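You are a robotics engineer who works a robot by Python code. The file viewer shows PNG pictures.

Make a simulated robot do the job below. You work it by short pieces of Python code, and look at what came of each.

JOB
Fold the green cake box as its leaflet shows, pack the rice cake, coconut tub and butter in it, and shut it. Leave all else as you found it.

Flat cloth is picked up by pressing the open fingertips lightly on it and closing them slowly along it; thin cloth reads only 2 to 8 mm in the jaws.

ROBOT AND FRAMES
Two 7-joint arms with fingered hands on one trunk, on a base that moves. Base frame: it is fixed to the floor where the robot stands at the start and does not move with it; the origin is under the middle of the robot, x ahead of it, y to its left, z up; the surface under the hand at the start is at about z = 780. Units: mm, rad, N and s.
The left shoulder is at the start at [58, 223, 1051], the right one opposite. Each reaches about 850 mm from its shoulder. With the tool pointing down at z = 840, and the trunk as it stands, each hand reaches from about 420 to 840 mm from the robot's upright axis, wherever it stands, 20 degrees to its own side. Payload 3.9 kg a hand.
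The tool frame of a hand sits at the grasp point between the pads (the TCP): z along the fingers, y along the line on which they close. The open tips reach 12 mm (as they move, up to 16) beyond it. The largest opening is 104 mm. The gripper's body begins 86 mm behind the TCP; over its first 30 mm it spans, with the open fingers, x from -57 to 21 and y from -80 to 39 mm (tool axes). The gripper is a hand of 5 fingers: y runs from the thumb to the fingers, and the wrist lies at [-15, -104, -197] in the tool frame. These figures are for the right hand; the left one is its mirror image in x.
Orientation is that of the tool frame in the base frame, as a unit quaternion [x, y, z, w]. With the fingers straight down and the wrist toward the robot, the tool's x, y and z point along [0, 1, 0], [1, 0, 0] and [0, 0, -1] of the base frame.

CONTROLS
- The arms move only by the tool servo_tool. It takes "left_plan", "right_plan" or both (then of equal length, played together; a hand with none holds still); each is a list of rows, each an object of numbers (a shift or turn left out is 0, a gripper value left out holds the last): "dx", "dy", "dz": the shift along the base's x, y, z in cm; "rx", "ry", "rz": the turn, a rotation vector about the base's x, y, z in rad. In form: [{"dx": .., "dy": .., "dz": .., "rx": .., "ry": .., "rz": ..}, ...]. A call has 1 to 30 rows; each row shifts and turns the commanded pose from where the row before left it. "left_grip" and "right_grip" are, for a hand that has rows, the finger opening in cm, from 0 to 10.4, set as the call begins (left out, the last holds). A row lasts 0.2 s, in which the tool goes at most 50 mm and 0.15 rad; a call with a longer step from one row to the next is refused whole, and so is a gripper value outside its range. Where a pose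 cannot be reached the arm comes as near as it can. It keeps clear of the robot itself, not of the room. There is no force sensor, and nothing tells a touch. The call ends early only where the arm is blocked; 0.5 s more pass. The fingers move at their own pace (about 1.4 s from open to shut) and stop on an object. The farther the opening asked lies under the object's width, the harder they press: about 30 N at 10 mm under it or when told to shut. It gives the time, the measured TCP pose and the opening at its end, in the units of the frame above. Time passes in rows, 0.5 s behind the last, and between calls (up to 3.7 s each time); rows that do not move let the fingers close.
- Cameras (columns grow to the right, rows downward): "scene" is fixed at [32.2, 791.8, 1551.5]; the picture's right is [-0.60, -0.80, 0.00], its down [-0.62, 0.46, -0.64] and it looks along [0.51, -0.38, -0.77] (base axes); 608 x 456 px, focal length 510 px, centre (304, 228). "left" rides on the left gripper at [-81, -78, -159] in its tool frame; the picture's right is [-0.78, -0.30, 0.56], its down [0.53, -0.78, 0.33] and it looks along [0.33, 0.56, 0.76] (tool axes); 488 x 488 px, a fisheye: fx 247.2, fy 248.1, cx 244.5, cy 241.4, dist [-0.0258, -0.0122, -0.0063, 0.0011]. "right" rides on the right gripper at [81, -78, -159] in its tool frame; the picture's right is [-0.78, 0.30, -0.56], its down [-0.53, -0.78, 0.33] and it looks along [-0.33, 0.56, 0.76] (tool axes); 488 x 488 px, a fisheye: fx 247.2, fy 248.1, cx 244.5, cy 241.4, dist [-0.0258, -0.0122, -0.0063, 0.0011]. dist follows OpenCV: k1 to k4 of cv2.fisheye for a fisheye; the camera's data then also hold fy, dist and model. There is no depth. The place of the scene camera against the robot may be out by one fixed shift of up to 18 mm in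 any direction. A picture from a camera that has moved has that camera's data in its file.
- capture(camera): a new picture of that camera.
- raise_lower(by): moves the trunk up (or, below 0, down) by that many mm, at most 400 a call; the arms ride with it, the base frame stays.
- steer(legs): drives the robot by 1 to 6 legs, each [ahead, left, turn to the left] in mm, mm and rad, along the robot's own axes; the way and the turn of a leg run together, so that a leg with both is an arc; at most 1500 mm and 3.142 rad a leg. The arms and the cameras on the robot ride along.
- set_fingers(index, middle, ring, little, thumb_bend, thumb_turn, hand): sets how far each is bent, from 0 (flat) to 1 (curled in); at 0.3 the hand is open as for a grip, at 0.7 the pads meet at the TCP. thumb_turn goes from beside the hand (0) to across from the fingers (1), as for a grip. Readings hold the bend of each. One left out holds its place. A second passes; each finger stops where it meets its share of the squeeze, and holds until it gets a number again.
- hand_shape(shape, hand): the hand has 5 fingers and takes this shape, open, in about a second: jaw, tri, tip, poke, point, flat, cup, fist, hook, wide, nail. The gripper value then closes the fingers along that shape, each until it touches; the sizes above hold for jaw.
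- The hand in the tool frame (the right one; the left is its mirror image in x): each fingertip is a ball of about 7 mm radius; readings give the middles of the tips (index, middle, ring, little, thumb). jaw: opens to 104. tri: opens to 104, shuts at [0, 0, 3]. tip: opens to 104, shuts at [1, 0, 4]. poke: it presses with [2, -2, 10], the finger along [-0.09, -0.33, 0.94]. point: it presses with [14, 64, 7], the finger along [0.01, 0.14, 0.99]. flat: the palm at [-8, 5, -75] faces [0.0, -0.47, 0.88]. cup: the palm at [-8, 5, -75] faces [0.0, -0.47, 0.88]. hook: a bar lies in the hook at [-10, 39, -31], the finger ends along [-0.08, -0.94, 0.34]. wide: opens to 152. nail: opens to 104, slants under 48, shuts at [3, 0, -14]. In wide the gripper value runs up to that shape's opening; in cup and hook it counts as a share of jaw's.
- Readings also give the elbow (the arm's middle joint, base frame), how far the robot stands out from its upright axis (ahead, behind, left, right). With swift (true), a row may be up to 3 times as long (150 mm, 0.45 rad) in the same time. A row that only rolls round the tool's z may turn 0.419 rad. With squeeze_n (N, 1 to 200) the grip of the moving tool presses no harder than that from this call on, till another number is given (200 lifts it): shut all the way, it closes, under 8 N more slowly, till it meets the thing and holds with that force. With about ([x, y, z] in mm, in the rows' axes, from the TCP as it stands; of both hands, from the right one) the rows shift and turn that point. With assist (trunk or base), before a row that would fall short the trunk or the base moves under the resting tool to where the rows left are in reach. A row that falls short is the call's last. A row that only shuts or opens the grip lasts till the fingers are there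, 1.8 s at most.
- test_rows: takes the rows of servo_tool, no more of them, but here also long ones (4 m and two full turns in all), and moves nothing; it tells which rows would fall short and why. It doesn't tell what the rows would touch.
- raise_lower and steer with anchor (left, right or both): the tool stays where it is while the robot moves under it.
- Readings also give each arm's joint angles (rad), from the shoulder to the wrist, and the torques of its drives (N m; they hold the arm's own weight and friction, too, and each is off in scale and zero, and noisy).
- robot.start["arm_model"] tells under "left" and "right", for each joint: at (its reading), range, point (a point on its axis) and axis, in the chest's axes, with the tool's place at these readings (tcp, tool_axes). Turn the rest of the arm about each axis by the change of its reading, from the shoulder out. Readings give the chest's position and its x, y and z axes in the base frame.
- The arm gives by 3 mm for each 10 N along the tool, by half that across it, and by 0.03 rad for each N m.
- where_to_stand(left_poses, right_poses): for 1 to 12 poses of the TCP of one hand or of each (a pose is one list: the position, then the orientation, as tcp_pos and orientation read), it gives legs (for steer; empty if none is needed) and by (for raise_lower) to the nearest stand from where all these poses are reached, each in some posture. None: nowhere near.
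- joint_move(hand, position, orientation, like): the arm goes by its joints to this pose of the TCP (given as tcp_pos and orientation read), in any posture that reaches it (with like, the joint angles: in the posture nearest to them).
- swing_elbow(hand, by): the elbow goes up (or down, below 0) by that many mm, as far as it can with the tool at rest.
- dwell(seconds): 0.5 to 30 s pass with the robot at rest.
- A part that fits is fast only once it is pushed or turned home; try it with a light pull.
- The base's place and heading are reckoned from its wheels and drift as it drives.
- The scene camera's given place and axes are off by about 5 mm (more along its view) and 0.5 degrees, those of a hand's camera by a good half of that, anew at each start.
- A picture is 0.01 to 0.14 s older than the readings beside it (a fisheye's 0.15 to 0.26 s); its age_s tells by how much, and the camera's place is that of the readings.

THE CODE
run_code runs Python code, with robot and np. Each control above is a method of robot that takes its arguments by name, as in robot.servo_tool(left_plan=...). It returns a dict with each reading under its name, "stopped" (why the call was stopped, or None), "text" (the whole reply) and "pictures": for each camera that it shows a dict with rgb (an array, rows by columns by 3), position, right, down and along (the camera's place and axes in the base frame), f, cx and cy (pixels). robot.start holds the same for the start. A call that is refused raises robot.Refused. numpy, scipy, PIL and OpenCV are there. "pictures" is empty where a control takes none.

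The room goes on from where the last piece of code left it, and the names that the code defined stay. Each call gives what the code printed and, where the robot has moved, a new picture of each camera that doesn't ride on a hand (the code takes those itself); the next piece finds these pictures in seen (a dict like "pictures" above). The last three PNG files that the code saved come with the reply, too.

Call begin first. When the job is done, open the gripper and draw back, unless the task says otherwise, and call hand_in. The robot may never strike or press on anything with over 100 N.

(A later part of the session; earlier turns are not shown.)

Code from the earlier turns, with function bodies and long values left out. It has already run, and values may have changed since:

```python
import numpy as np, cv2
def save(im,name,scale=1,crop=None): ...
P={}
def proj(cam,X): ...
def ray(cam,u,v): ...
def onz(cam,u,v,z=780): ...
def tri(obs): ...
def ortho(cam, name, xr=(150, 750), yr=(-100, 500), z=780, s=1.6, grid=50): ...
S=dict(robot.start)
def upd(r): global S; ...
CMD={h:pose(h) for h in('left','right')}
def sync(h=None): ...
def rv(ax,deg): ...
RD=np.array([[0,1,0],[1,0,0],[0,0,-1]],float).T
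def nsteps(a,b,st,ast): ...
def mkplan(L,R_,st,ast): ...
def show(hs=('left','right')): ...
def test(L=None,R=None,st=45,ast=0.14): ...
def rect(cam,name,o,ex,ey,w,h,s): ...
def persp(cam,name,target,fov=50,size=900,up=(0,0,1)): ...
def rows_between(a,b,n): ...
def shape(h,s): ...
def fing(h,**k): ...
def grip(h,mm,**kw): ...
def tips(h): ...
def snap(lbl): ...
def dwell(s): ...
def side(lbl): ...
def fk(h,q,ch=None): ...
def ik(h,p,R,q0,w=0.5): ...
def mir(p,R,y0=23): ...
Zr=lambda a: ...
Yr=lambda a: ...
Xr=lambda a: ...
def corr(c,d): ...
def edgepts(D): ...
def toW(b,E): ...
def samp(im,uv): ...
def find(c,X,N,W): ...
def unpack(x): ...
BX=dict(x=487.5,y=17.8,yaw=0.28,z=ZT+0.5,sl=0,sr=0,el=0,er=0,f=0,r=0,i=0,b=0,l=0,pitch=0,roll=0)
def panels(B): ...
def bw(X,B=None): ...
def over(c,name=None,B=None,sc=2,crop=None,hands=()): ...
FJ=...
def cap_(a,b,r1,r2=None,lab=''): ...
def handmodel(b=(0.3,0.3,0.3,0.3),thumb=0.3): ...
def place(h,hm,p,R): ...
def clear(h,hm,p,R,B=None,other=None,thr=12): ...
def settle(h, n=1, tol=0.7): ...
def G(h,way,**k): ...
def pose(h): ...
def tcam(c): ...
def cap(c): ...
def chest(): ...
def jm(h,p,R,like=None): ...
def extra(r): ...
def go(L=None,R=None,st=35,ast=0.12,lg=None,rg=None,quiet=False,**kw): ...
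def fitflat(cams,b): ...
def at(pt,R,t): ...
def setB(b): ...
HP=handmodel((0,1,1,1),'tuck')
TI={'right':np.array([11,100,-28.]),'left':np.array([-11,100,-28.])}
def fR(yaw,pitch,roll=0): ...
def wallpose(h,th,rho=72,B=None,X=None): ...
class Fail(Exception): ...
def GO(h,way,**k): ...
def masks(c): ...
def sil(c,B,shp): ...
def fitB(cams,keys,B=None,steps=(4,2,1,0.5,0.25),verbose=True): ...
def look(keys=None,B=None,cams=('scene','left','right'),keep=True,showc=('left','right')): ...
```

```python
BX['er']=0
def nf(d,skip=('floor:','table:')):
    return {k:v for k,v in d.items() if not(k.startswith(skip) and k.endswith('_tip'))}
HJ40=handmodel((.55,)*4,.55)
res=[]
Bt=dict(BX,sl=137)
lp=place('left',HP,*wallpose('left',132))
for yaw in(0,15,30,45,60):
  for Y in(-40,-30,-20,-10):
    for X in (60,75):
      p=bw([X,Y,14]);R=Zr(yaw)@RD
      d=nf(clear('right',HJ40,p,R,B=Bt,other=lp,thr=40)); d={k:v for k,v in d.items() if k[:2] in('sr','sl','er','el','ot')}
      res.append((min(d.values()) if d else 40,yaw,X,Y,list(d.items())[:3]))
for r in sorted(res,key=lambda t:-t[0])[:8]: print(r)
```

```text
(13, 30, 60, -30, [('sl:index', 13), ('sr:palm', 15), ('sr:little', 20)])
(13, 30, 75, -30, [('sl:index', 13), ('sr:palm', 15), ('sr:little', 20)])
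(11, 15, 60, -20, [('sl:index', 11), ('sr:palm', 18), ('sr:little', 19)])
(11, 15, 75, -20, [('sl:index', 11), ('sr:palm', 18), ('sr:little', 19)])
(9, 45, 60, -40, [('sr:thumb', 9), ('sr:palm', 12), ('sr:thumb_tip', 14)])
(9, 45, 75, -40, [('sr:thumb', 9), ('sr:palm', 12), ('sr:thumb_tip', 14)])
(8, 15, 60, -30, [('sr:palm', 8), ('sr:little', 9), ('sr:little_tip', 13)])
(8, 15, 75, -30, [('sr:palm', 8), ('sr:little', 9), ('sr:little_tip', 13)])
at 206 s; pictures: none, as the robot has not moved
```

```python
p,R=CMD['right']; GO('right',[(p+[-10,-50,30],R),([400,-220,930],Zr(30)@RD)])
p,R=CMD['left']; GO('left',[(p+[0,0,15],R)],st=8,quiet=True); GO('left',[(p+[0,20,120],R),([400,280,900],Zr(-30)@RD)])
shape('right','jaw'); grip('right',40)
shape('left','point'); dwell(1.5); fing('left',index=0); dwell(1); print(S['left_fingertips'],S['right_fingertips'])
look(['sr','x','y','yaw'],showc=())
RHr=Zr(30)@RD
GO('right',[(bw([68,-29,140]),RHr)]); GO('right',[(bw([68,-29,30]),RHr)],st=20)
for z in(18,14,12,10):
    GO('right',[(bw([68,-29,z]),RHr)],quiet=True,st=8); print(z,pose('right')[0]-CMD['right'][0],np.array(S['right_joint torques']))
p,R=wallpose('left',-16,X=-17); pre=(p+[-35,50,-5],R)
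test(L=[(pre[0]+[10,30,110],R),pre]+[wallpose('left',t) for t in(-18,0,20,45,70,90,120,135)])
```

```text
right [ 399.32 -220.89  928.9 ] err [-0.68 -0.89 -1.1 ] deg [0.32 0.05 0.18] gap 50.9 q [ 1.26  0.94 -0.61  1.96  1.29 -1.55  0.26]
left [399.28 278.08 900.  ] err [-0.72 -1.92  0.  ] deg [ 0.15 -0.06  0.14] gap 56.5 q [ 1.    0.82 -0.33  1.98  1.15 -1.68  0.15]
[[-11.8, 95.7, -24.0], [10.2, -7.4, -56.6], [25.0, -9.5, -61.6], [37.1, -10.2, -66.5], [-18.1, 29.9, -27.3]] [[6.0, 26.4, 4.2], [-11.1, 27.8, 3.4], [-26.6, 27.9, 0.3], [-43.4, 30.7, -12.0], [-0.2, -28.0, 3.3]]
fit 4695 4257 {'sr': 90.2, 'x': 387.8, 'y': 17.9, 'yaw': -0.1}
right [455.39 -10.09 918.9 ] err [-0.33  1.11 -1.9 ] deg [-0.09  0.07  0.28] gap 41.3 q [ 1.46  0.37 -0.91  1.71  0.96 -1.59  0.53]
right [455.34  -6.99 809.8 ] err [-0.38  4.21 -1.  ] deg [-0.02  0.16  0.28] gap 41.3 q [ 1.25  0.41 -0.99  1.73  0.8  -1.41  0.53]
18 [-1.71  2.59 -1.2 ] [23.42  0.39  5.01  4.28 -0.49  0.72  0.11]
14 [-0.98  2.2   1.2 ] [21.6   1.12  4.27  4.25 -0.29  0.18  0.12]
12 [-0.76  2.25  3.2 ] [20.22  0.45  3.74  3.72 -0.49  0.24  0.05]
10 [-0.81  1.64  4.5 ] [18.16  1.43  2.61  2.93 -0.06 -0.46 -0.04]
every row is in reach
left fingertips at the last pose, as now bent (base frame): [[405.0, 163.0, 833.0], [342.0, 236.0, 887.0], [349.0, 250.0, 893.0], [358.0, 258.0, 897.0], [350.0, 196.0, 850.0]]
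at 228 s; pictures: scene
```

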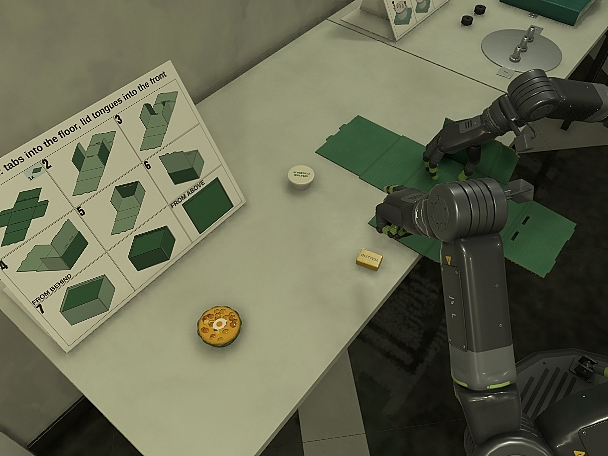

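```python
p,R=wallpose('left',-16,X=-17); pre=(p+[-35,50,-5],R)
GO('left',[at([360,290,870],fR(-30,28),TI['left']),at([345,260,790],fR(-30,10),TI['left']),pre,(p,R)],st=25)
print(tips('left')[0])
GO('left',[wallpose('left',t) for t in(-5,5,12,20,28,35,45)],st=10,ast=0.06)
look(['sl','sr','x','y','yaw'],dict(sl=42))
```

```text
left [317.55 215.2  672.9 ] err [ 0.55 -0.04 -2.42] deg [ 0.24  0.06 -0.06] gap 51.0 q [-0.18  0.25  0.14  2.14  1.   -0.75 -0.76]
[369.86 171.03 744.92]
left [345.53 220.83 765.2 ] err [ 0.67  1.49 -0.13] deg [-0.09  0.29 -0.07] gap 52.1 q [ 0.2   0.42  0.1   2.25  0.87 -1.3  -0.31]
fit 12471 4056 {'sl': 44.5, 'sr': 89.5, 'x': 389.8, 'y': 19.6, 'yaw': -1.8}
at 237 s; pictures: scene, l.png, r.png
```

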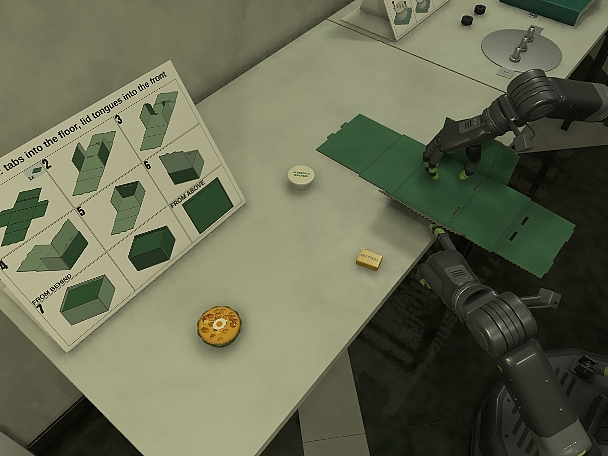

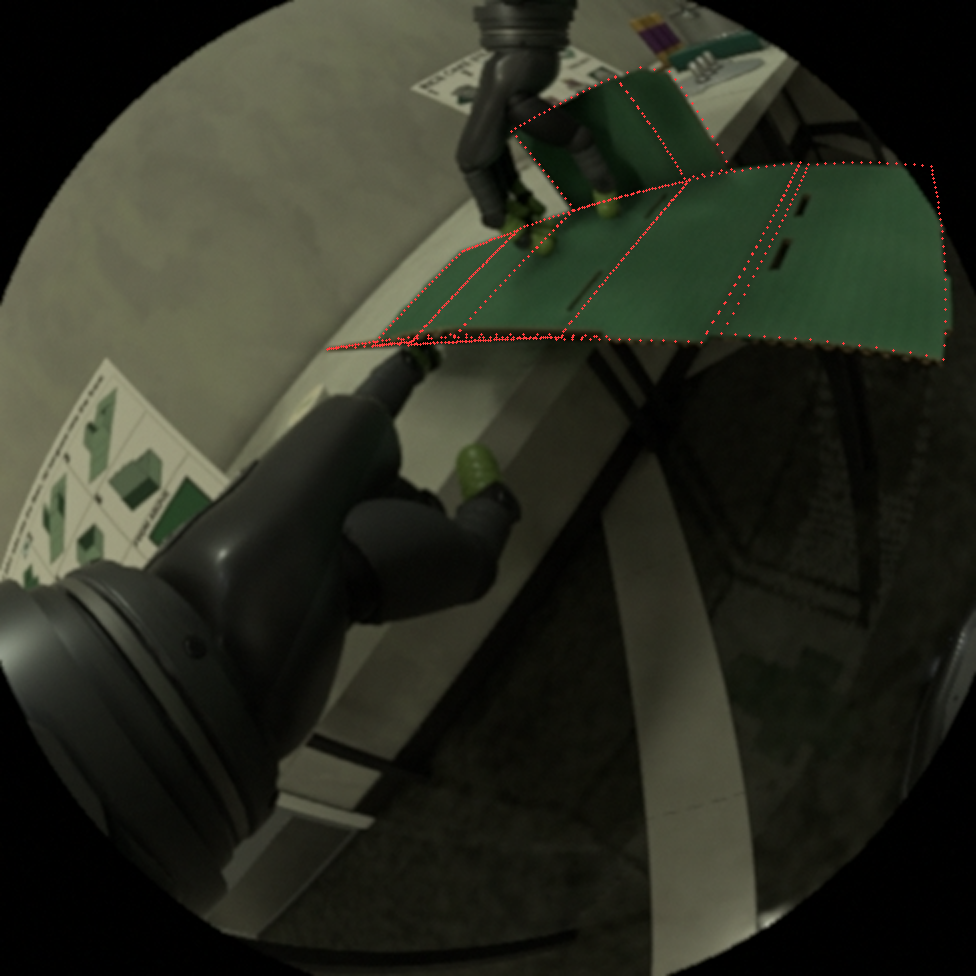

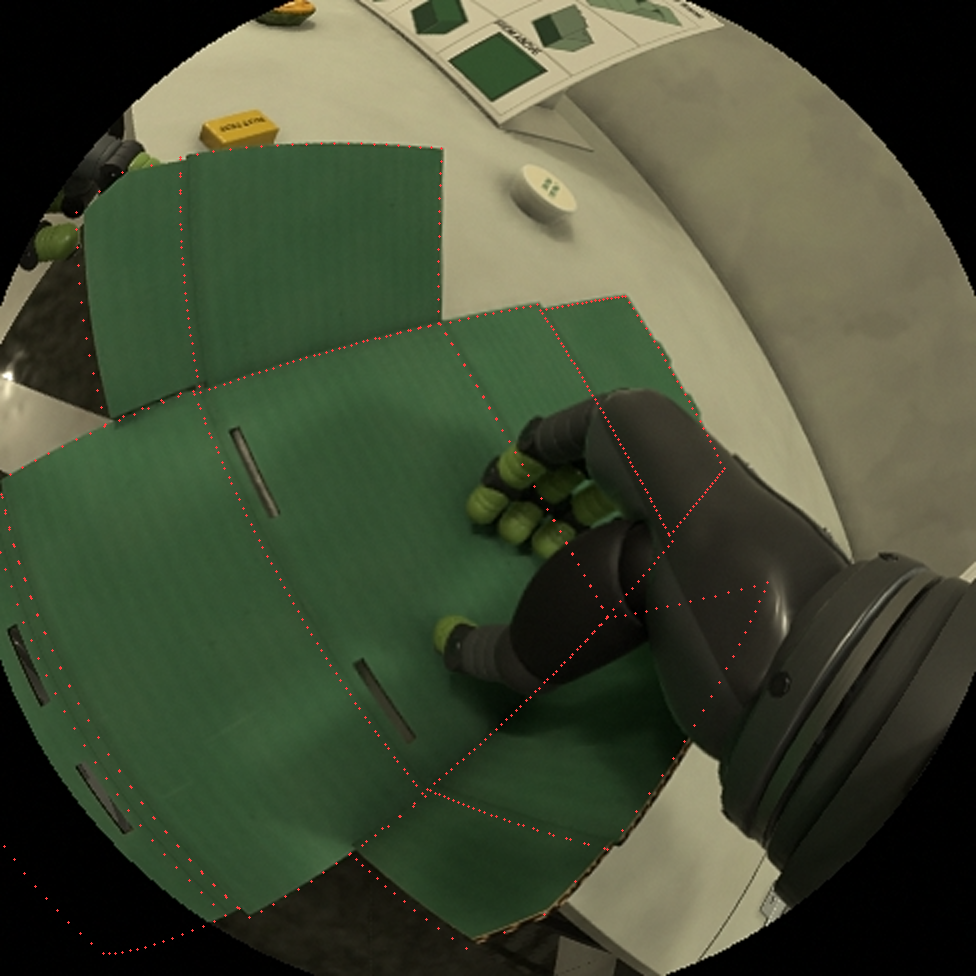

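```python
GO('left',[wallpose('left',t) for t in(55,65,75,85,95,105,116)],st=10,ast=0.06)
look(['sl','x','y','yaw'],dict(sl=120),showc=())
GO('left',[wallpose('left',t) for t in(122,128)],st=10,ast=0.06)
look(['sl','x','y','yaw'],dict(sl=132),showc=())
GO('left',[wallpose('left',t) for t in(115,100,85,68)],st=10,ast=0.06)
look(['sl','sr','x','y','yaw'],dict(sl=88),showc=('right','scene'))
```

```text
left [377.77 164.72 831.2 ] err [ 1.36  0.66 -0.52] deg [0.15 0.06 0.33] gap 50.8 q [ 0.93  0.48 -0.43  1.98  0.97 -1.8  -0.02]
fit 9513 5623 {'sl': 117.5, 'x': 387.3, 'y': 17.6, 'yaw': -1.2}
left [380.3  152.04 836.  ] err [1.32 0.83 1.67] deg [ 0.08 -0.04  0.34] gap 51.3 q [ 1.04  0.46 -0.54  1.91  1.   -1.84  0.02]
fit 4675 4332 {'sl': 131.0, 'x': 387.5, 'y': 18.1, 'yaw': -1.1}
left [353.49 205.98 793.6 ] err [-0.66 -0.65 -2.54] deg [-0.09 -0.08  0.03] gap 51.7 q [ 0.48  0.76 -0.23  2.22  0.99 -1.26 -0.01]
fit 6606 3185 {'sl': 85.2, 'sr': 89.5, 'x': 389.3, 'y': 17.9, 'yaw': -1.1}
at 244 s; pictures: scene, r.png, s.png
```

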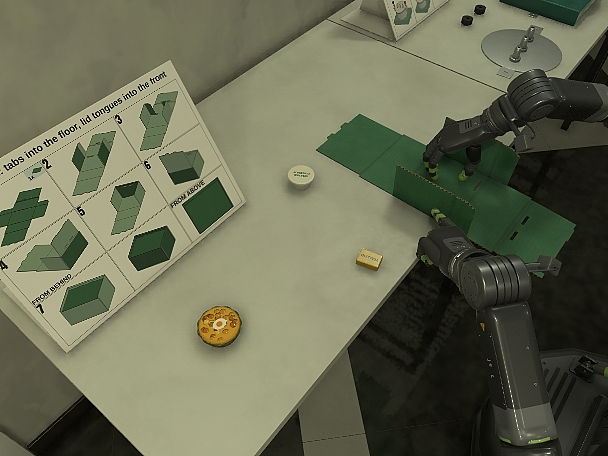

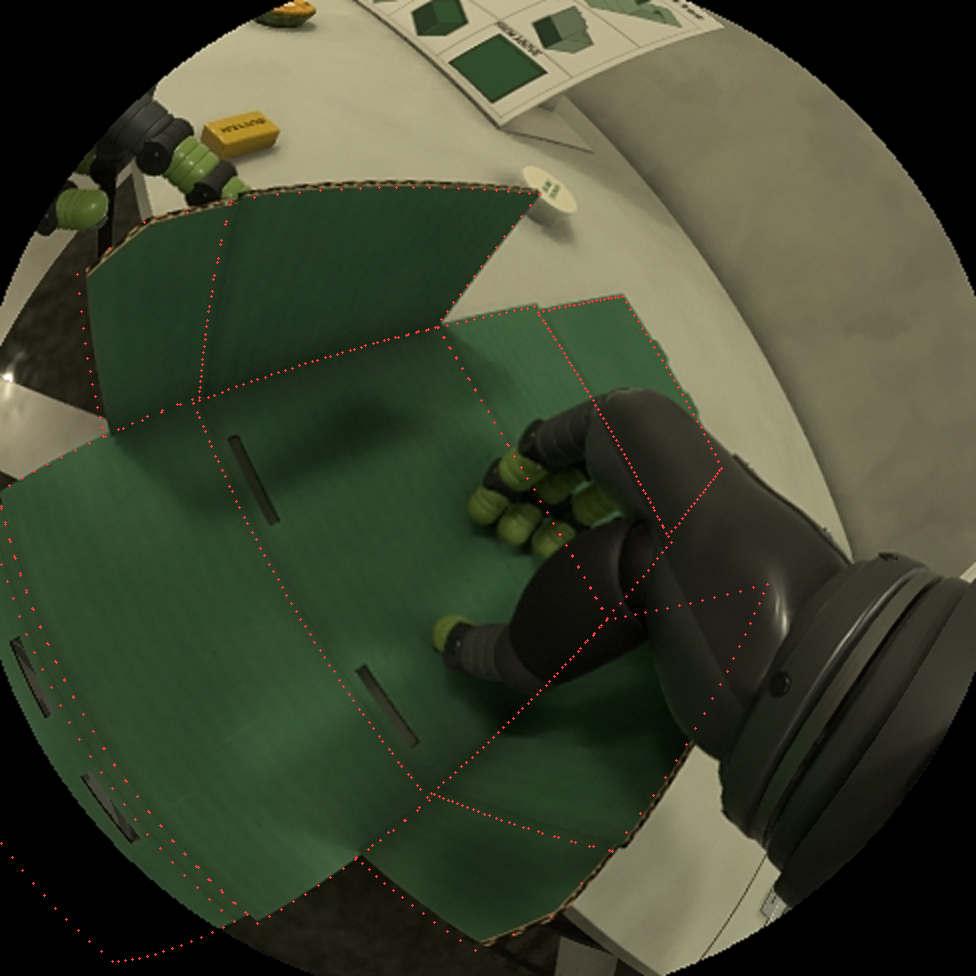

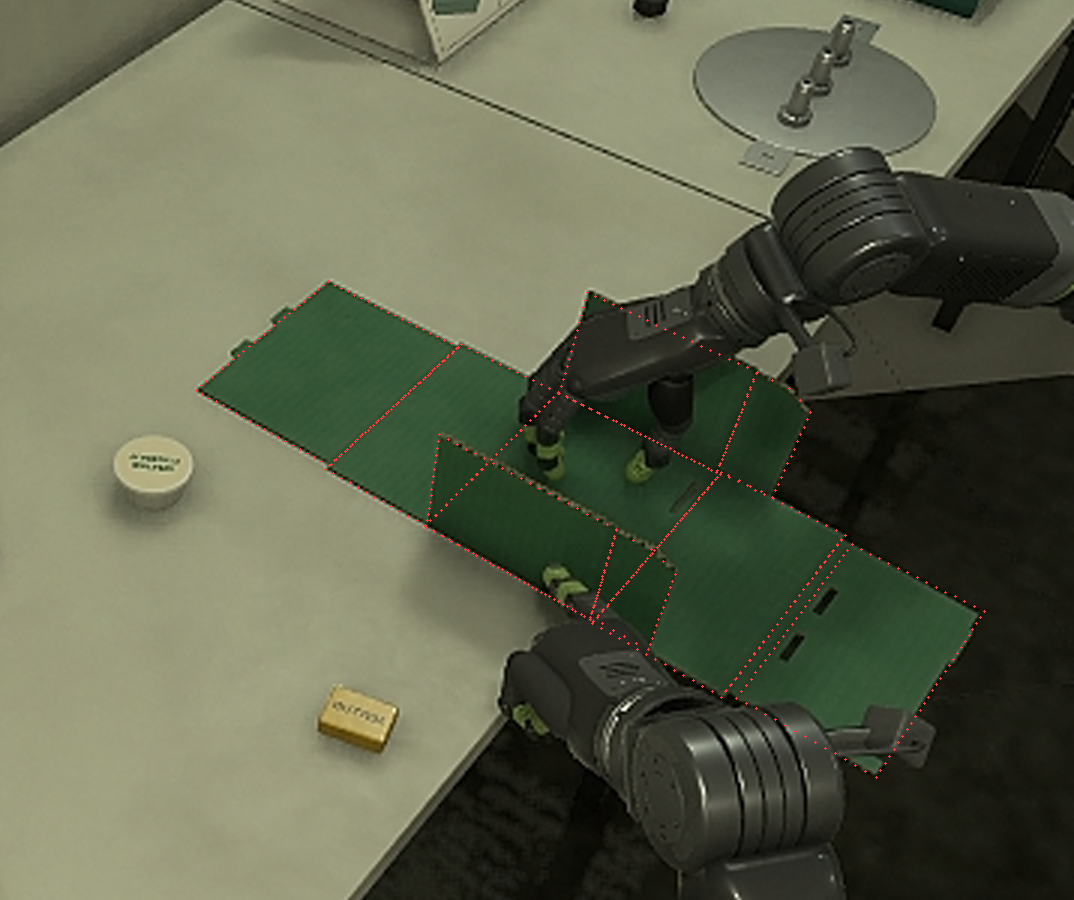

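```python
GO('left',[wallpose('left',t) for t in(85,100,115,125,132.5)],st=10,ast=0.06)
look(['sl','x','y','yaw'],dict(sl=135),showc=())
GO('left',[wallpose('left',t) for t in(115,100,85,70)],st=10,ast=0.06)
look(['sl','sr','x','y','yaw'],dict(sl=88),showc=())
def earpose(h,e,rho=29,Z=30,B=None):
    s=-1 if h=='right' else 1; a=np.radians(e)
    pt=[3.5-rho*np.cos(a)-9*np.sin(a),s*(86.5-rho*np.sin(a)+9*np.cos(a)),Z]
    R=fR(-s*np.interp(e,[0,60,100,135],[60,40,20,5]),np.interp(e,[0,90],[33,33]))
    return at(bw(pt,B),R,TI[h])
oth=place('right',HJ40,*pose('right'))
for e in(-30,0,20,40,60,80,100,120,135):
    print(e,clear('left',HP,*earpose('left',e),B=dict(BX,el=max(e,0)),other=oth,thr=16))
```

```text
left [381.43 146.2  833.4 ] err [-0.44 -0.96  0.71] deg [-0.35 -0.12 -0.11] gap 55.8 q [ 1.1   0.51 -0.65  1.89  1.07 -1.77  0.06]
fit 5233 5120 {'sl': 135.0, 'x': 389.3, 'y': 18.4, 'yaw': -1.0}
left [355.8  204.07 798.1 ] err [-0.65 -1.4  -0.25] deg [0.03 0.05 0.11] gap 51.2 q [ 0.54  0.8  -0.29  2.21  1.01 -1.25  0.02]
fit 7559 4138 {'sl': 90.8, 'sr': 89.8, 'x': 388.5, 'y': 18.4, 'yaw': -1.4}
-30 {'el:index_tip': 15}
0 {'el:index_tip': 2, 'el:index': 11}
20 {'el:index_tip': 1, 'el:index': 12}
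40 {'el:index_tip': 1, 'el:index': 12}
60 {'el:index_tip': 1, 'el:index': 12}
80 {'el:index_tip': 0, 'el:index': 11}
100 {'el:index_tip': 0, 'el:index': 10}
120 {'el:index_tip': 0, 'el:index': 8}
135 {'el:index_tip': 0, 'el:index': 7}
at 249 s; pictures: scene
```

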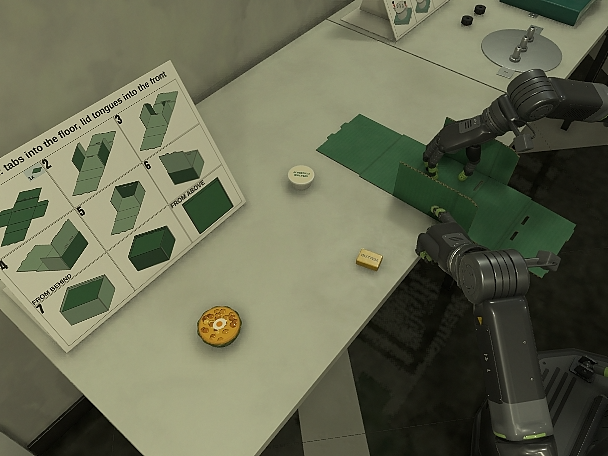

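```python
p,R=CMD['right']; GO('right',[(p-[0,0,2.5],R)]); print(np.array(S['right_joint torques']),S['right_fingertips'])
p,R=CMD['left']; p2,R2=earpose('left',-25,rho=27)
GO('left',[(p+[-30,15,5],R),(p2+[-5,20,10],R2),(p2,R2)],st=20)
GO('left',[earpose('left',e,rho=27) for e in(-5,15,30,45,60,75)],st=6,ast=0.06)
look(['sl','el','x','y','yaw'],dict(el=70),showc=('right','scene'))
```

```text
right [455.73  -7.08 795.3 ] err [0.01 4.12 7.  ] deg [-0.14  0.39  0.18] gap 40.3 q [ 1.22  0.41 -1.    1.71  0.79 -1.38  0.52]
[15.9   1.21  1.6   2.85  0.03 -0.58 -0.02] [[6.1, 26.7, 3.6], [-10.8, 27.2, 3.6], [-26.6, 27.9, 0.3], [-43.4, 30.7, -12.0], [-0.4, -28.5, 2.9]]
left [333.36 216.63 783.4 ] err [-0.03 -0.29  0.6 ] deg [0.1  0.13 0.02] gap 50.5 q [ 0.7   0.84 -0.41  2.08  1.28 -1.42 -0.28]
left [299.01 144.58 782.1 ] err [-0.37  0.17 -0.7 ] deg [-0.3  -0.49  0.35] gap 56.1 q [ 0.67  0.65 -0.57  2.37  0.71 -1.61  0.45]
fit 49372 3496 {'sl': 128.5, 'el': 70.0, 'x': 386.0, 'y': 15.1, 'yaw': -0.5}
at 256 s; pictures: scene, r.png, s.png
```

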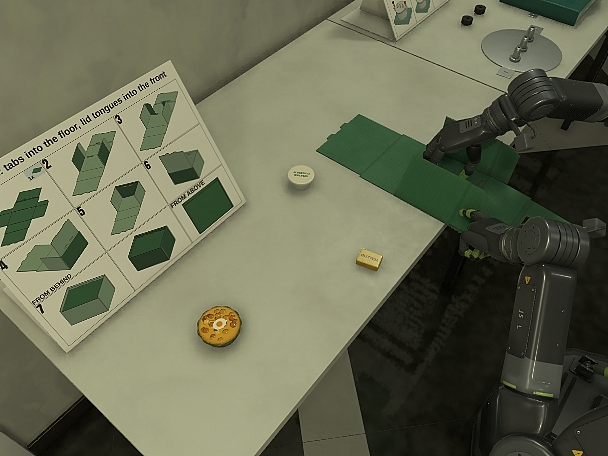

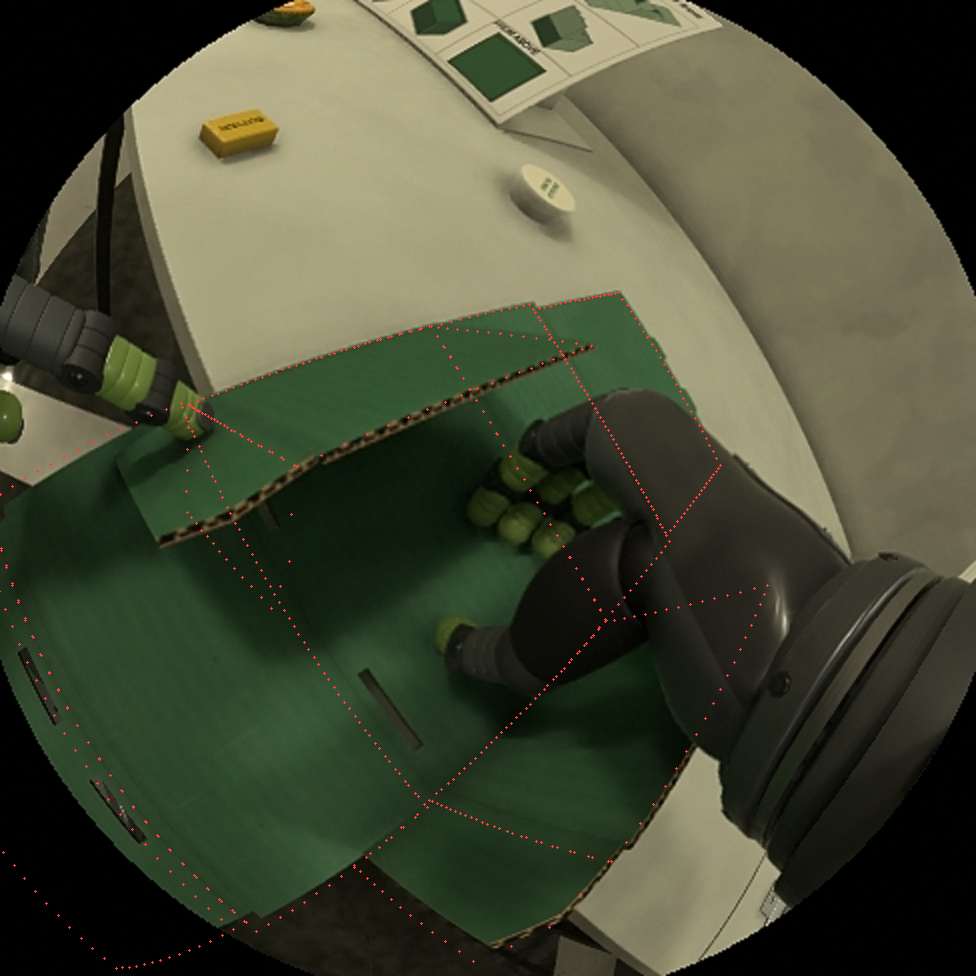

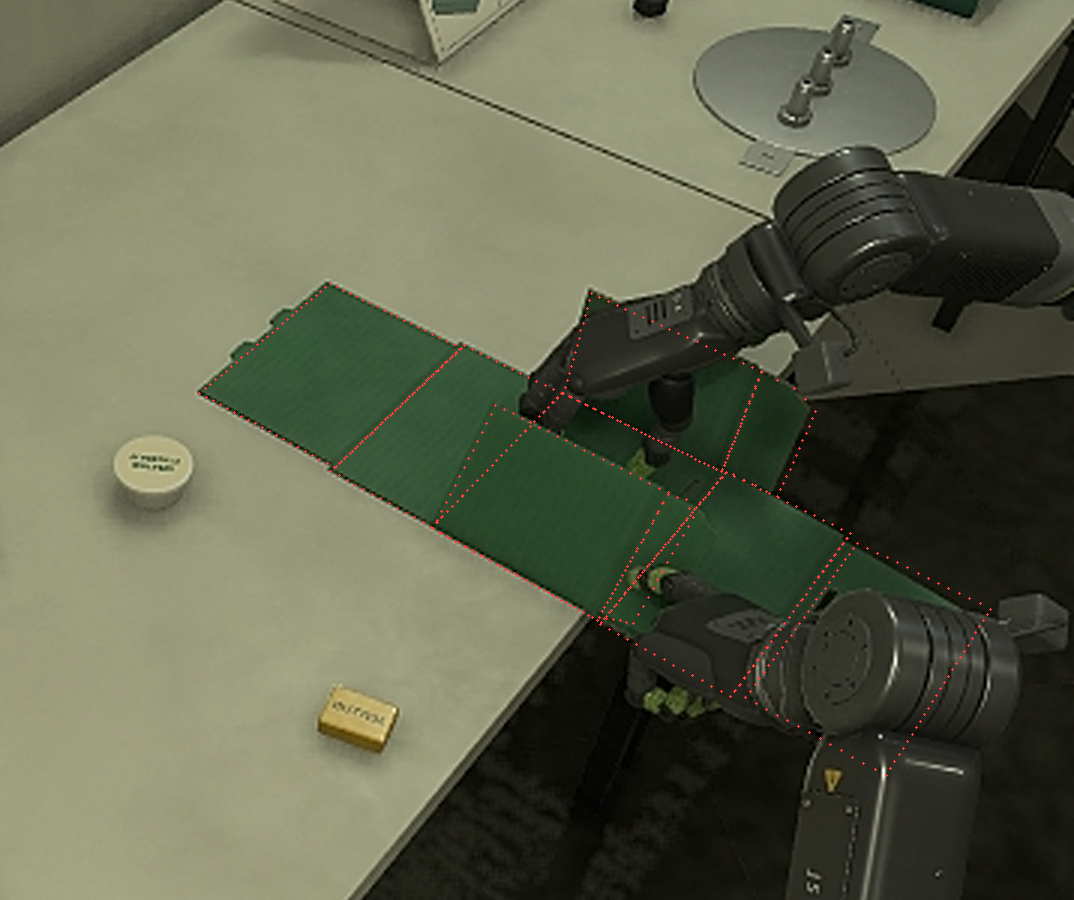

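```python
GO('left',[earpose('left',e,rho=27,B=dict(BX,x=388.5,y=18.4,yaw=-1.4)) for e in(55,30,5,-25,-45)],st=8,ast=0.07)
p,R=CMD['left']; GO('left',[(p+[-10,30,30],R)])
look(['sl','sr','x','y','yaw','f'],dict(sl=90,el=3),showc=('right',))
for yaw in(75,90):
  for Y in(26,30,34):
    p=bw([66,Y,14]);R=Zr(yaw+BX['yaw'])@RD
    print(yaw,Y,nf(clear('right',handmodel((.51,)*4,.51),p,R,B=dict(BX,sl=90,el=130),thr=14)))
```

```text
left [340.82 223.03 781.7 ] err [-0.72  0.38 -1.1 ] deg [-0.34 -0.05  0.13] gap 50.6 q [ 0.7   0.86 -0.42  2.05  1.3  -1.4  -0.31]
left [329.94 252.72 814.4 ] err [-1.59  0.07  1.6 ] deg [0.   0.   0.23] gap 50.6 q [ 0.71  0.95 -0.34  2.07  1.42 -1.44 -0.33]
fit 17715 3872 {'sl': 97.5, 'sr': 90.0, 'x': 388.3, 'y': 14.6, 'yaw': -0.2, 'f': -2.5}
75 26 {'sl:index': 5, 'sl:index_tip': 8, 'sl:middle': 10, 'sl:middle_tip': 13}
75 30 {'sl:index': 1, 'sl:index_tip': 4, 'sl:middle': 6, 'sl:middle_tip': 9, 'sl:ring': 11, 'sl:ring_tip': 13}
75 34 {'sl:index': -3, 'sl:index_tip': 0, 'sl:middle': 2, 'sl:middle_tip': 5, 'sl:ring': 7, 'sl:ring_tip': 9, 'sl:little': 11, 'sl:palm': 12, 'sl:little_tip': 13}
90 26 {'sl:little': 6, 'sl:ring': 6, 'sl:middle': 6, 'sl:index': 6, 'sl:ring_tip': 8, 'sl:index_tip': 8, 'sl:middle_tip': 8, 'sl:little_tip': 8, 'el:palm': 14}
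90 30 {'sl:little': 2, 'sl:ring': 2, 'sl:middle': 2, 'sl:index': 2, 'sl:ring_tip': 4, 'sl:index_tip': 4, 'sl:middle_tip': 4, 'sl:little_tip': 4, 'el:palm': 13}
90 34 {'sl:little': -2, 'sl:ring': -2, 'sl:middle': -2, 'sl:index': -2, 'sl:ring_tip': 0, 'sl:index_tip': 0, 'sl:middle_tip': 0, 'sl:little_tip': 0, 'sl:palm': 13, 'el:palm': 13}
at 260 s; pictures: scene, r.png
```

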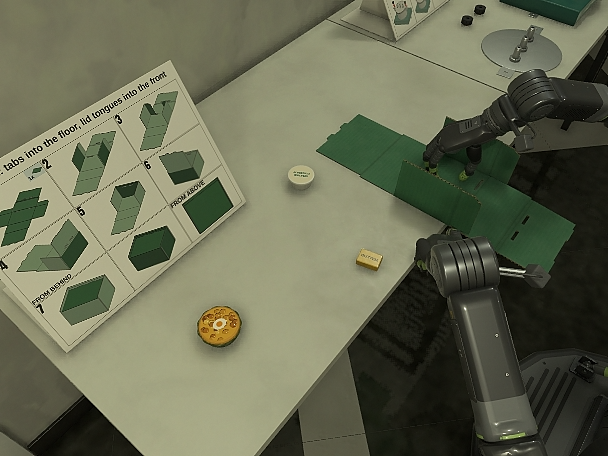

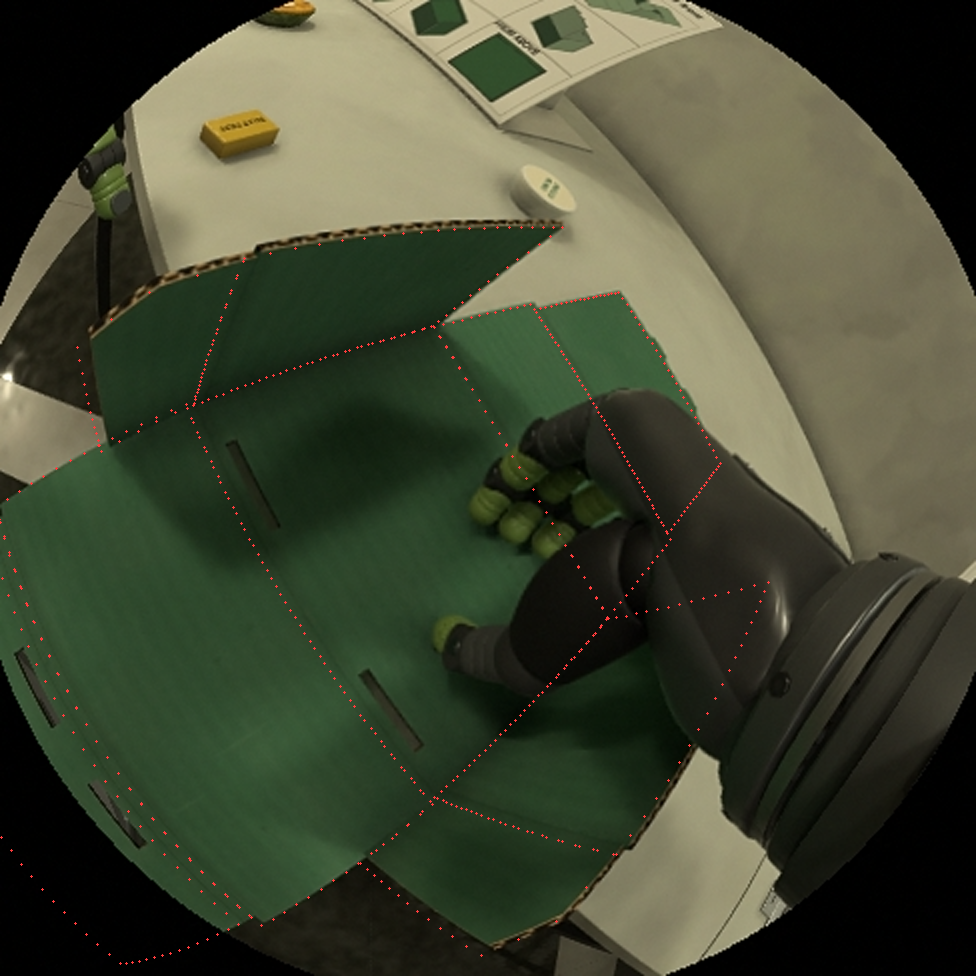

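```python
HJ50=handmodel((.51,)*4,.51)
way=[(bw([68,-25,26]),Zr(30)@RD),(bw([66,-5,28]),Zr(55)@RD),(bw([64,18,26]),Zr(90)@RD)]
for w in way: print(nf(clear('right',HJ50,*w,thr=12)))
test(R=way)
p,R=CMD['right']; GO('right',[(p+[0,0,16],R)],st=8,quiet=True)
GO('right',way,st=15,rg=50)
GO('right',[(bw([64,20,9]),Zr(90)@RD)],st=6); print(np.array(S['right_joint torques']))
look(['sl','sr','x','y','yaw'],showc=('right','left'))
```

```text
{}
{}
{'sl:little': 3, 'sl:ring': 5, 'sl:middle': 5, 'sl:index': 5, 'sl:little_tip': 9, 'sl:ring_tip': 11, 'sl:index_tip': 11, 'sl:middle_tip': 11}
every row is in reach
right fingertips at the last pose, as now bent (base frame): [[416.0, 165.0, 803.0], [432.0, 171.0, 803.0], [447.0, 175.0, 806.0], [462.0, 181.0, 819.0], [435.0, 113.0, 804.0]]
right [451.81  33.66 806.2 ] err [-0.49  1.21 -0.6 ] deg [-0.01 -0.11  0.21] gap 49.3 q [ 1.35  0.26 -0.97  1.27  1.46 -1.4  -0.73]
right [451.57  35.57 794.  ] err [-0.74  1.13  4.2 ] deg [-0.03 -0.23 -0.14] gap 49.2 q [ 1.33  0.26 -0.98  1.27  1.45 -1.38 -0.75]
[22.32 -0.09  2.99  3.81  0.08  0.23  0.03]
fit 10542 4872 {'sl': 91.2, 'sr': 90.0, 'x': 389.3, 'y': 15.6, 'yaw': -0.2}
at 265 s; pictures: scene, r.png, l.png
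```

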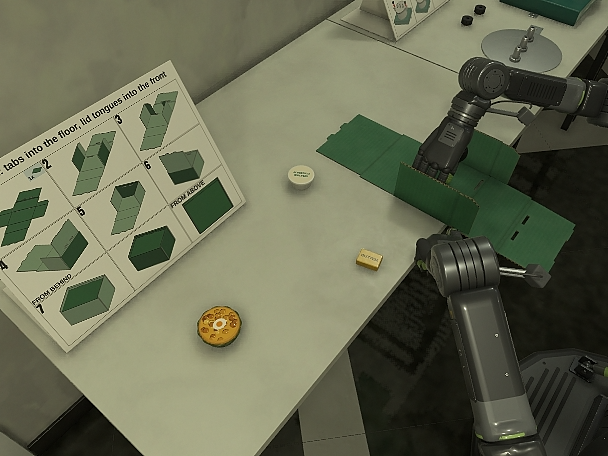

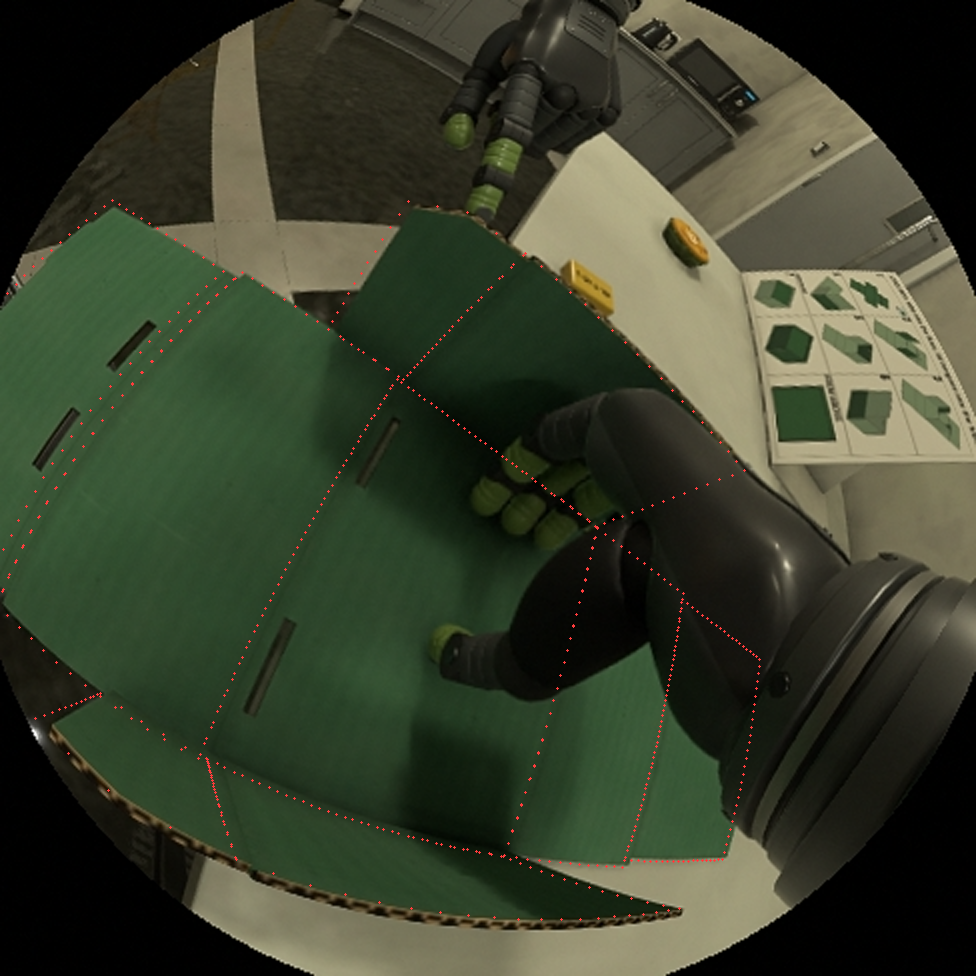

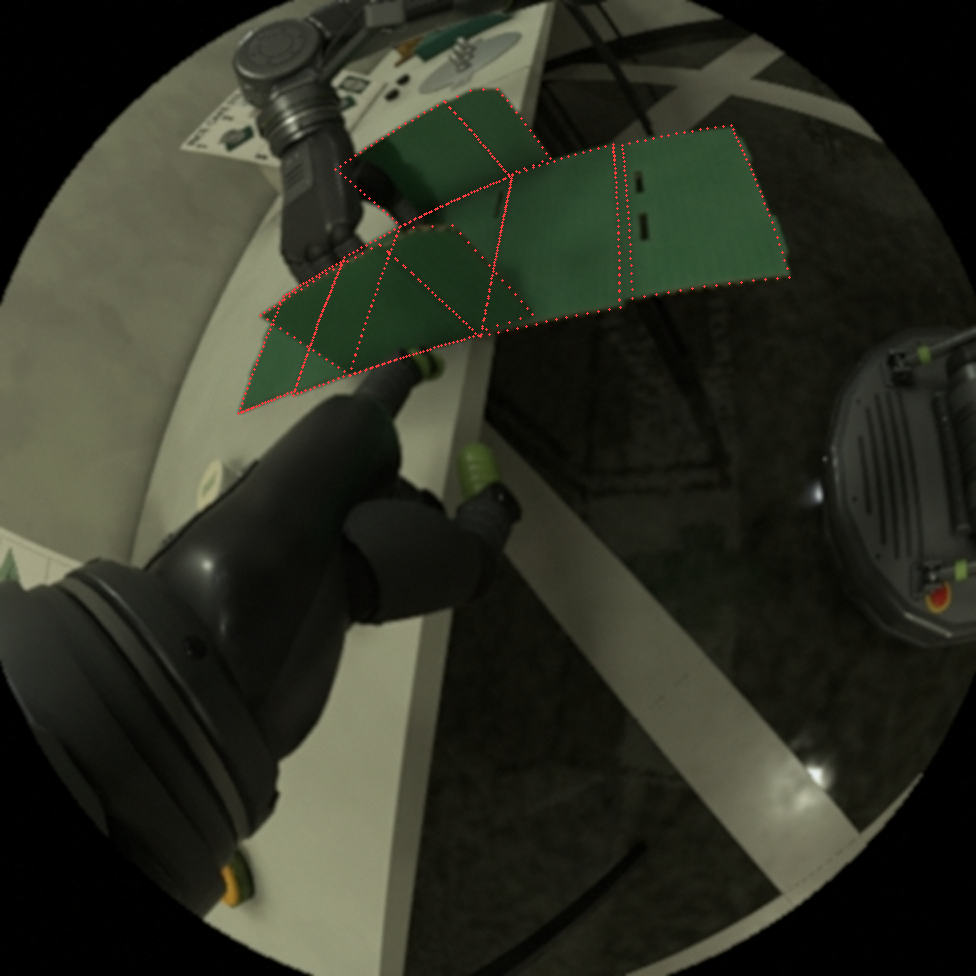

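```python
for k in range(3):
    p,R=CMD['right']; GO('right',[(p+[0,4,0],R)],quiet=True)
    print(pose('right')[0][1]-BX['y']); look(['sl','x','y','yaw'],showc=())
    if BX['sl']<88: break
over(P['right'],'r.png')
```

```text
22.4665063413193
fit 7202 4742 {'sl': 88.2, 'x': 389.8, 'y': 14.6, 'yaw': -0.1}
28.02515938463741
fit 9531 4551 {'sl': 84.8, 'x': 388.8, 'y': 16.1, 'yaw': -0.1}
at 266 s; pictures: scene, r.png
```

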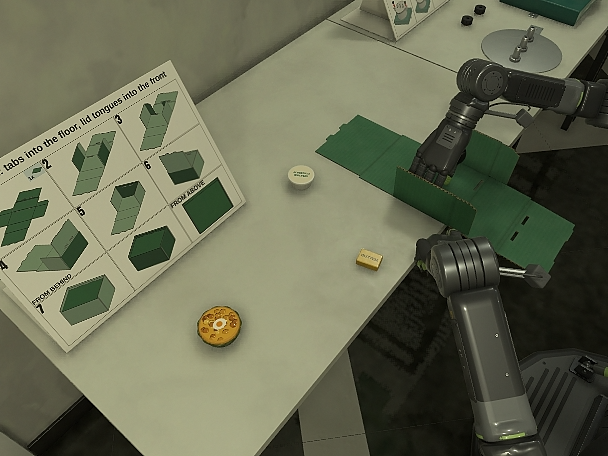

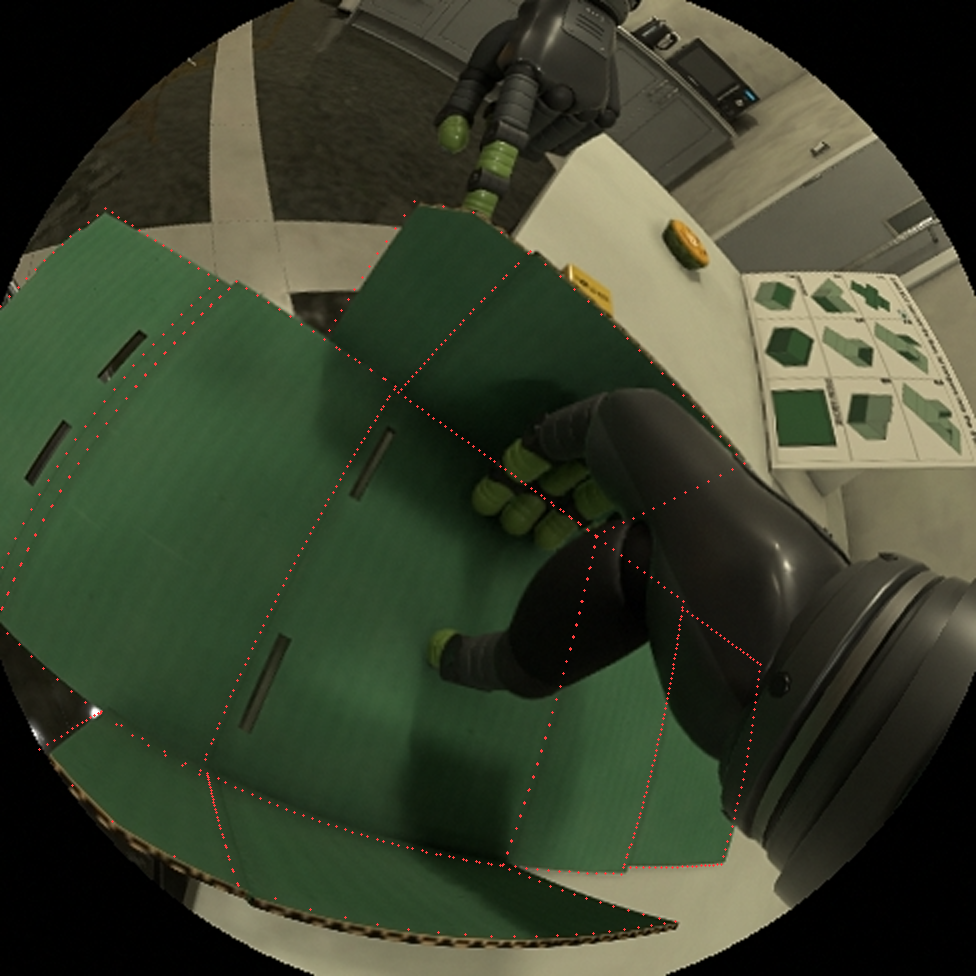

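```python
FJ[1,0,0]+=8;FJ[2,0,0]+=9;FJ[3,0,0]+=6;FJ[2,1,0]+=2
HJ50=handmodel((.51,)*4,.51);HJ40=handmodel((.55,)*4,.55)
p2,R2=earpose('left',-30,rho=28,Z=27)
GO('left',[(p2,R2)],st=15)
GO('left',[earpose('left',e,rho=28,Z=27) for e in(-10,10,25,40,55)],st=5,ast=0.06)
print(S['left_fingertips'][0])
look(['sl','el','x','y','yaw'],dict(el=40),showc=('right','left'))
```

```text
left [332.34 215.44 779.7 ] err [ 0.19 -1.1  -0.1 ] deg [0.1  0.13 0.13] gap 50.6 q [ 0.7   0.86 -0.43  2.09  1.28 -1.39 -0.28]
left [301.17 160.33 778.7 ] err [-0.34  0.75 -1.1 ] deg [-0.4   0.12  0.16] gap 49.2 q [ 0.67  0.74 -0.53  2.33  0.89 -1.5   0.27]
[-15.9, 94.6, -21.4]
fit 9103 5246 {'sl': 83.0, 'el': 60.0, 'x': 385.0, 'y': 15.1, 'yaw': 0.5}
at 271 s; pictures: scene, r.png, l.png
```

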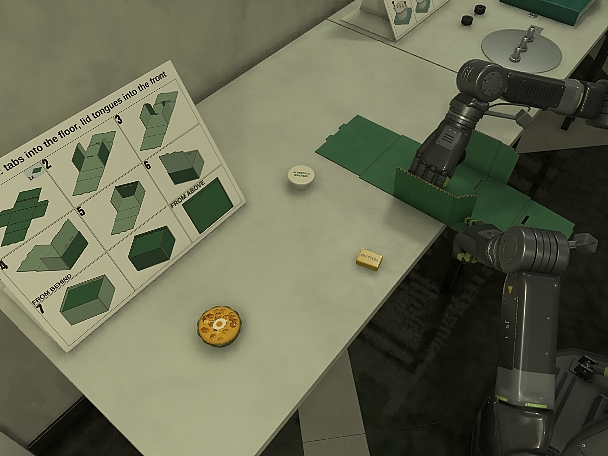

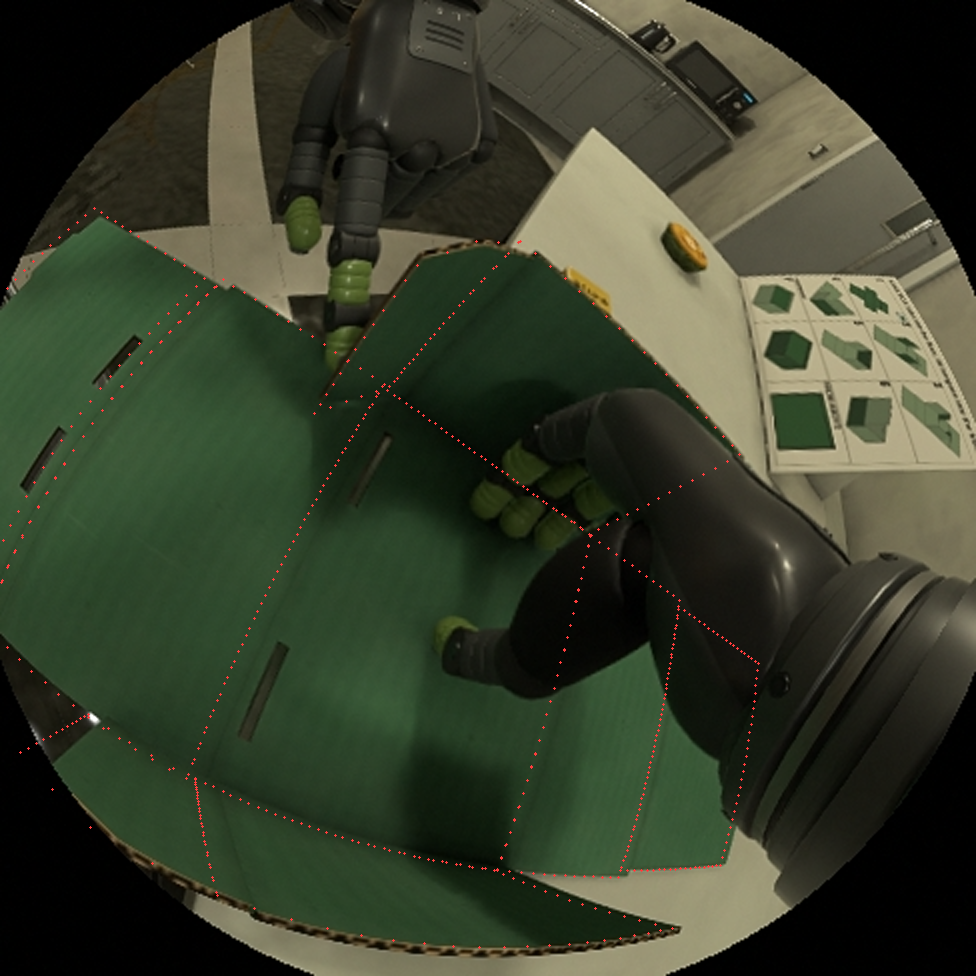

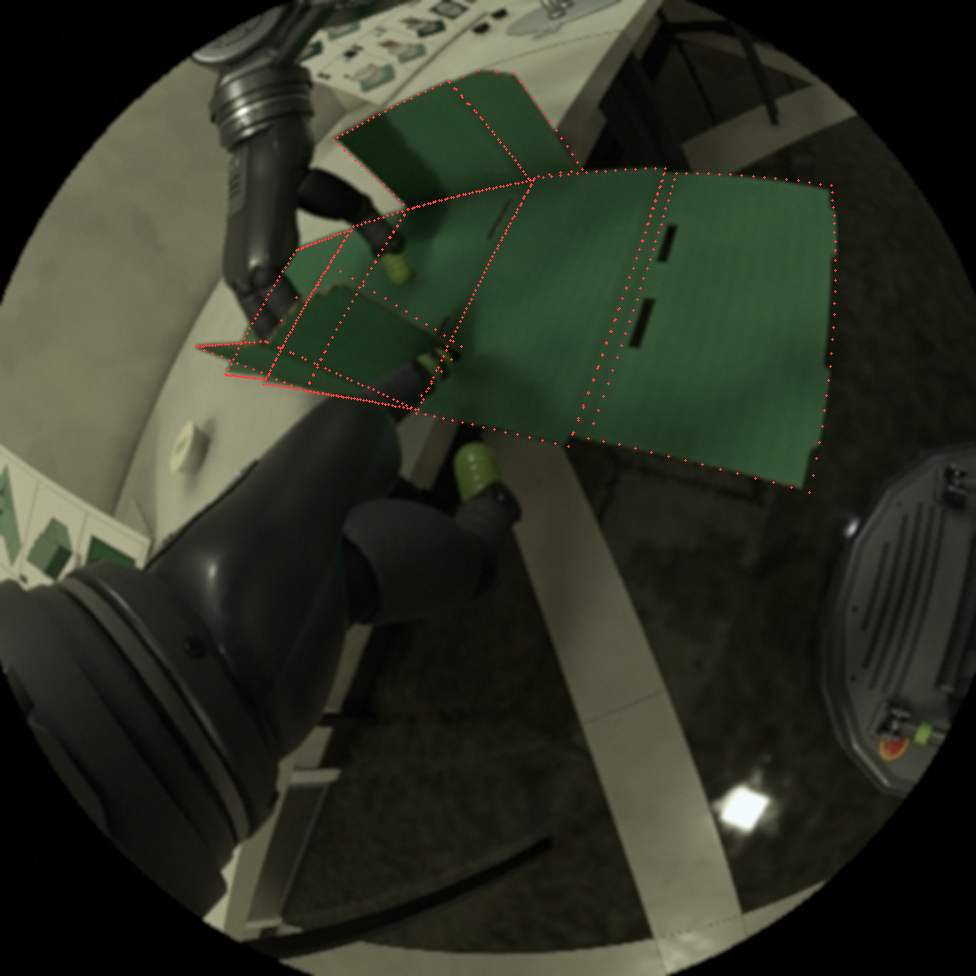

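```python
BX['x']=388.8; BX['yaw']=0.3
GO('left',[earpose('left',e,rho=24,Z=27) for e in(65,80,95,110,122)],st=5,ast=0.06)
print(S['left_fingertips'][0])
look(['sl','el','y','yaw'],dict(el=115),showc=('right','scene'))
```

```text
left [300.41 103.23 780.8 ] err [-0.37 -2.48  1.  ] deg [-0.16  0.03 -0.11] gap 54.2 q [ 0.74  0.41 -0.77  2.37  0.33 -1.91  0.82]
[-20.9, 100.0, -31.2]
fit 12999 8400 {'sl': 77.5, 'el': 110.2, 'y': 16.4, 'yaw': 0.1}
at 275 s; pictures: scene, r.png, s.png
```

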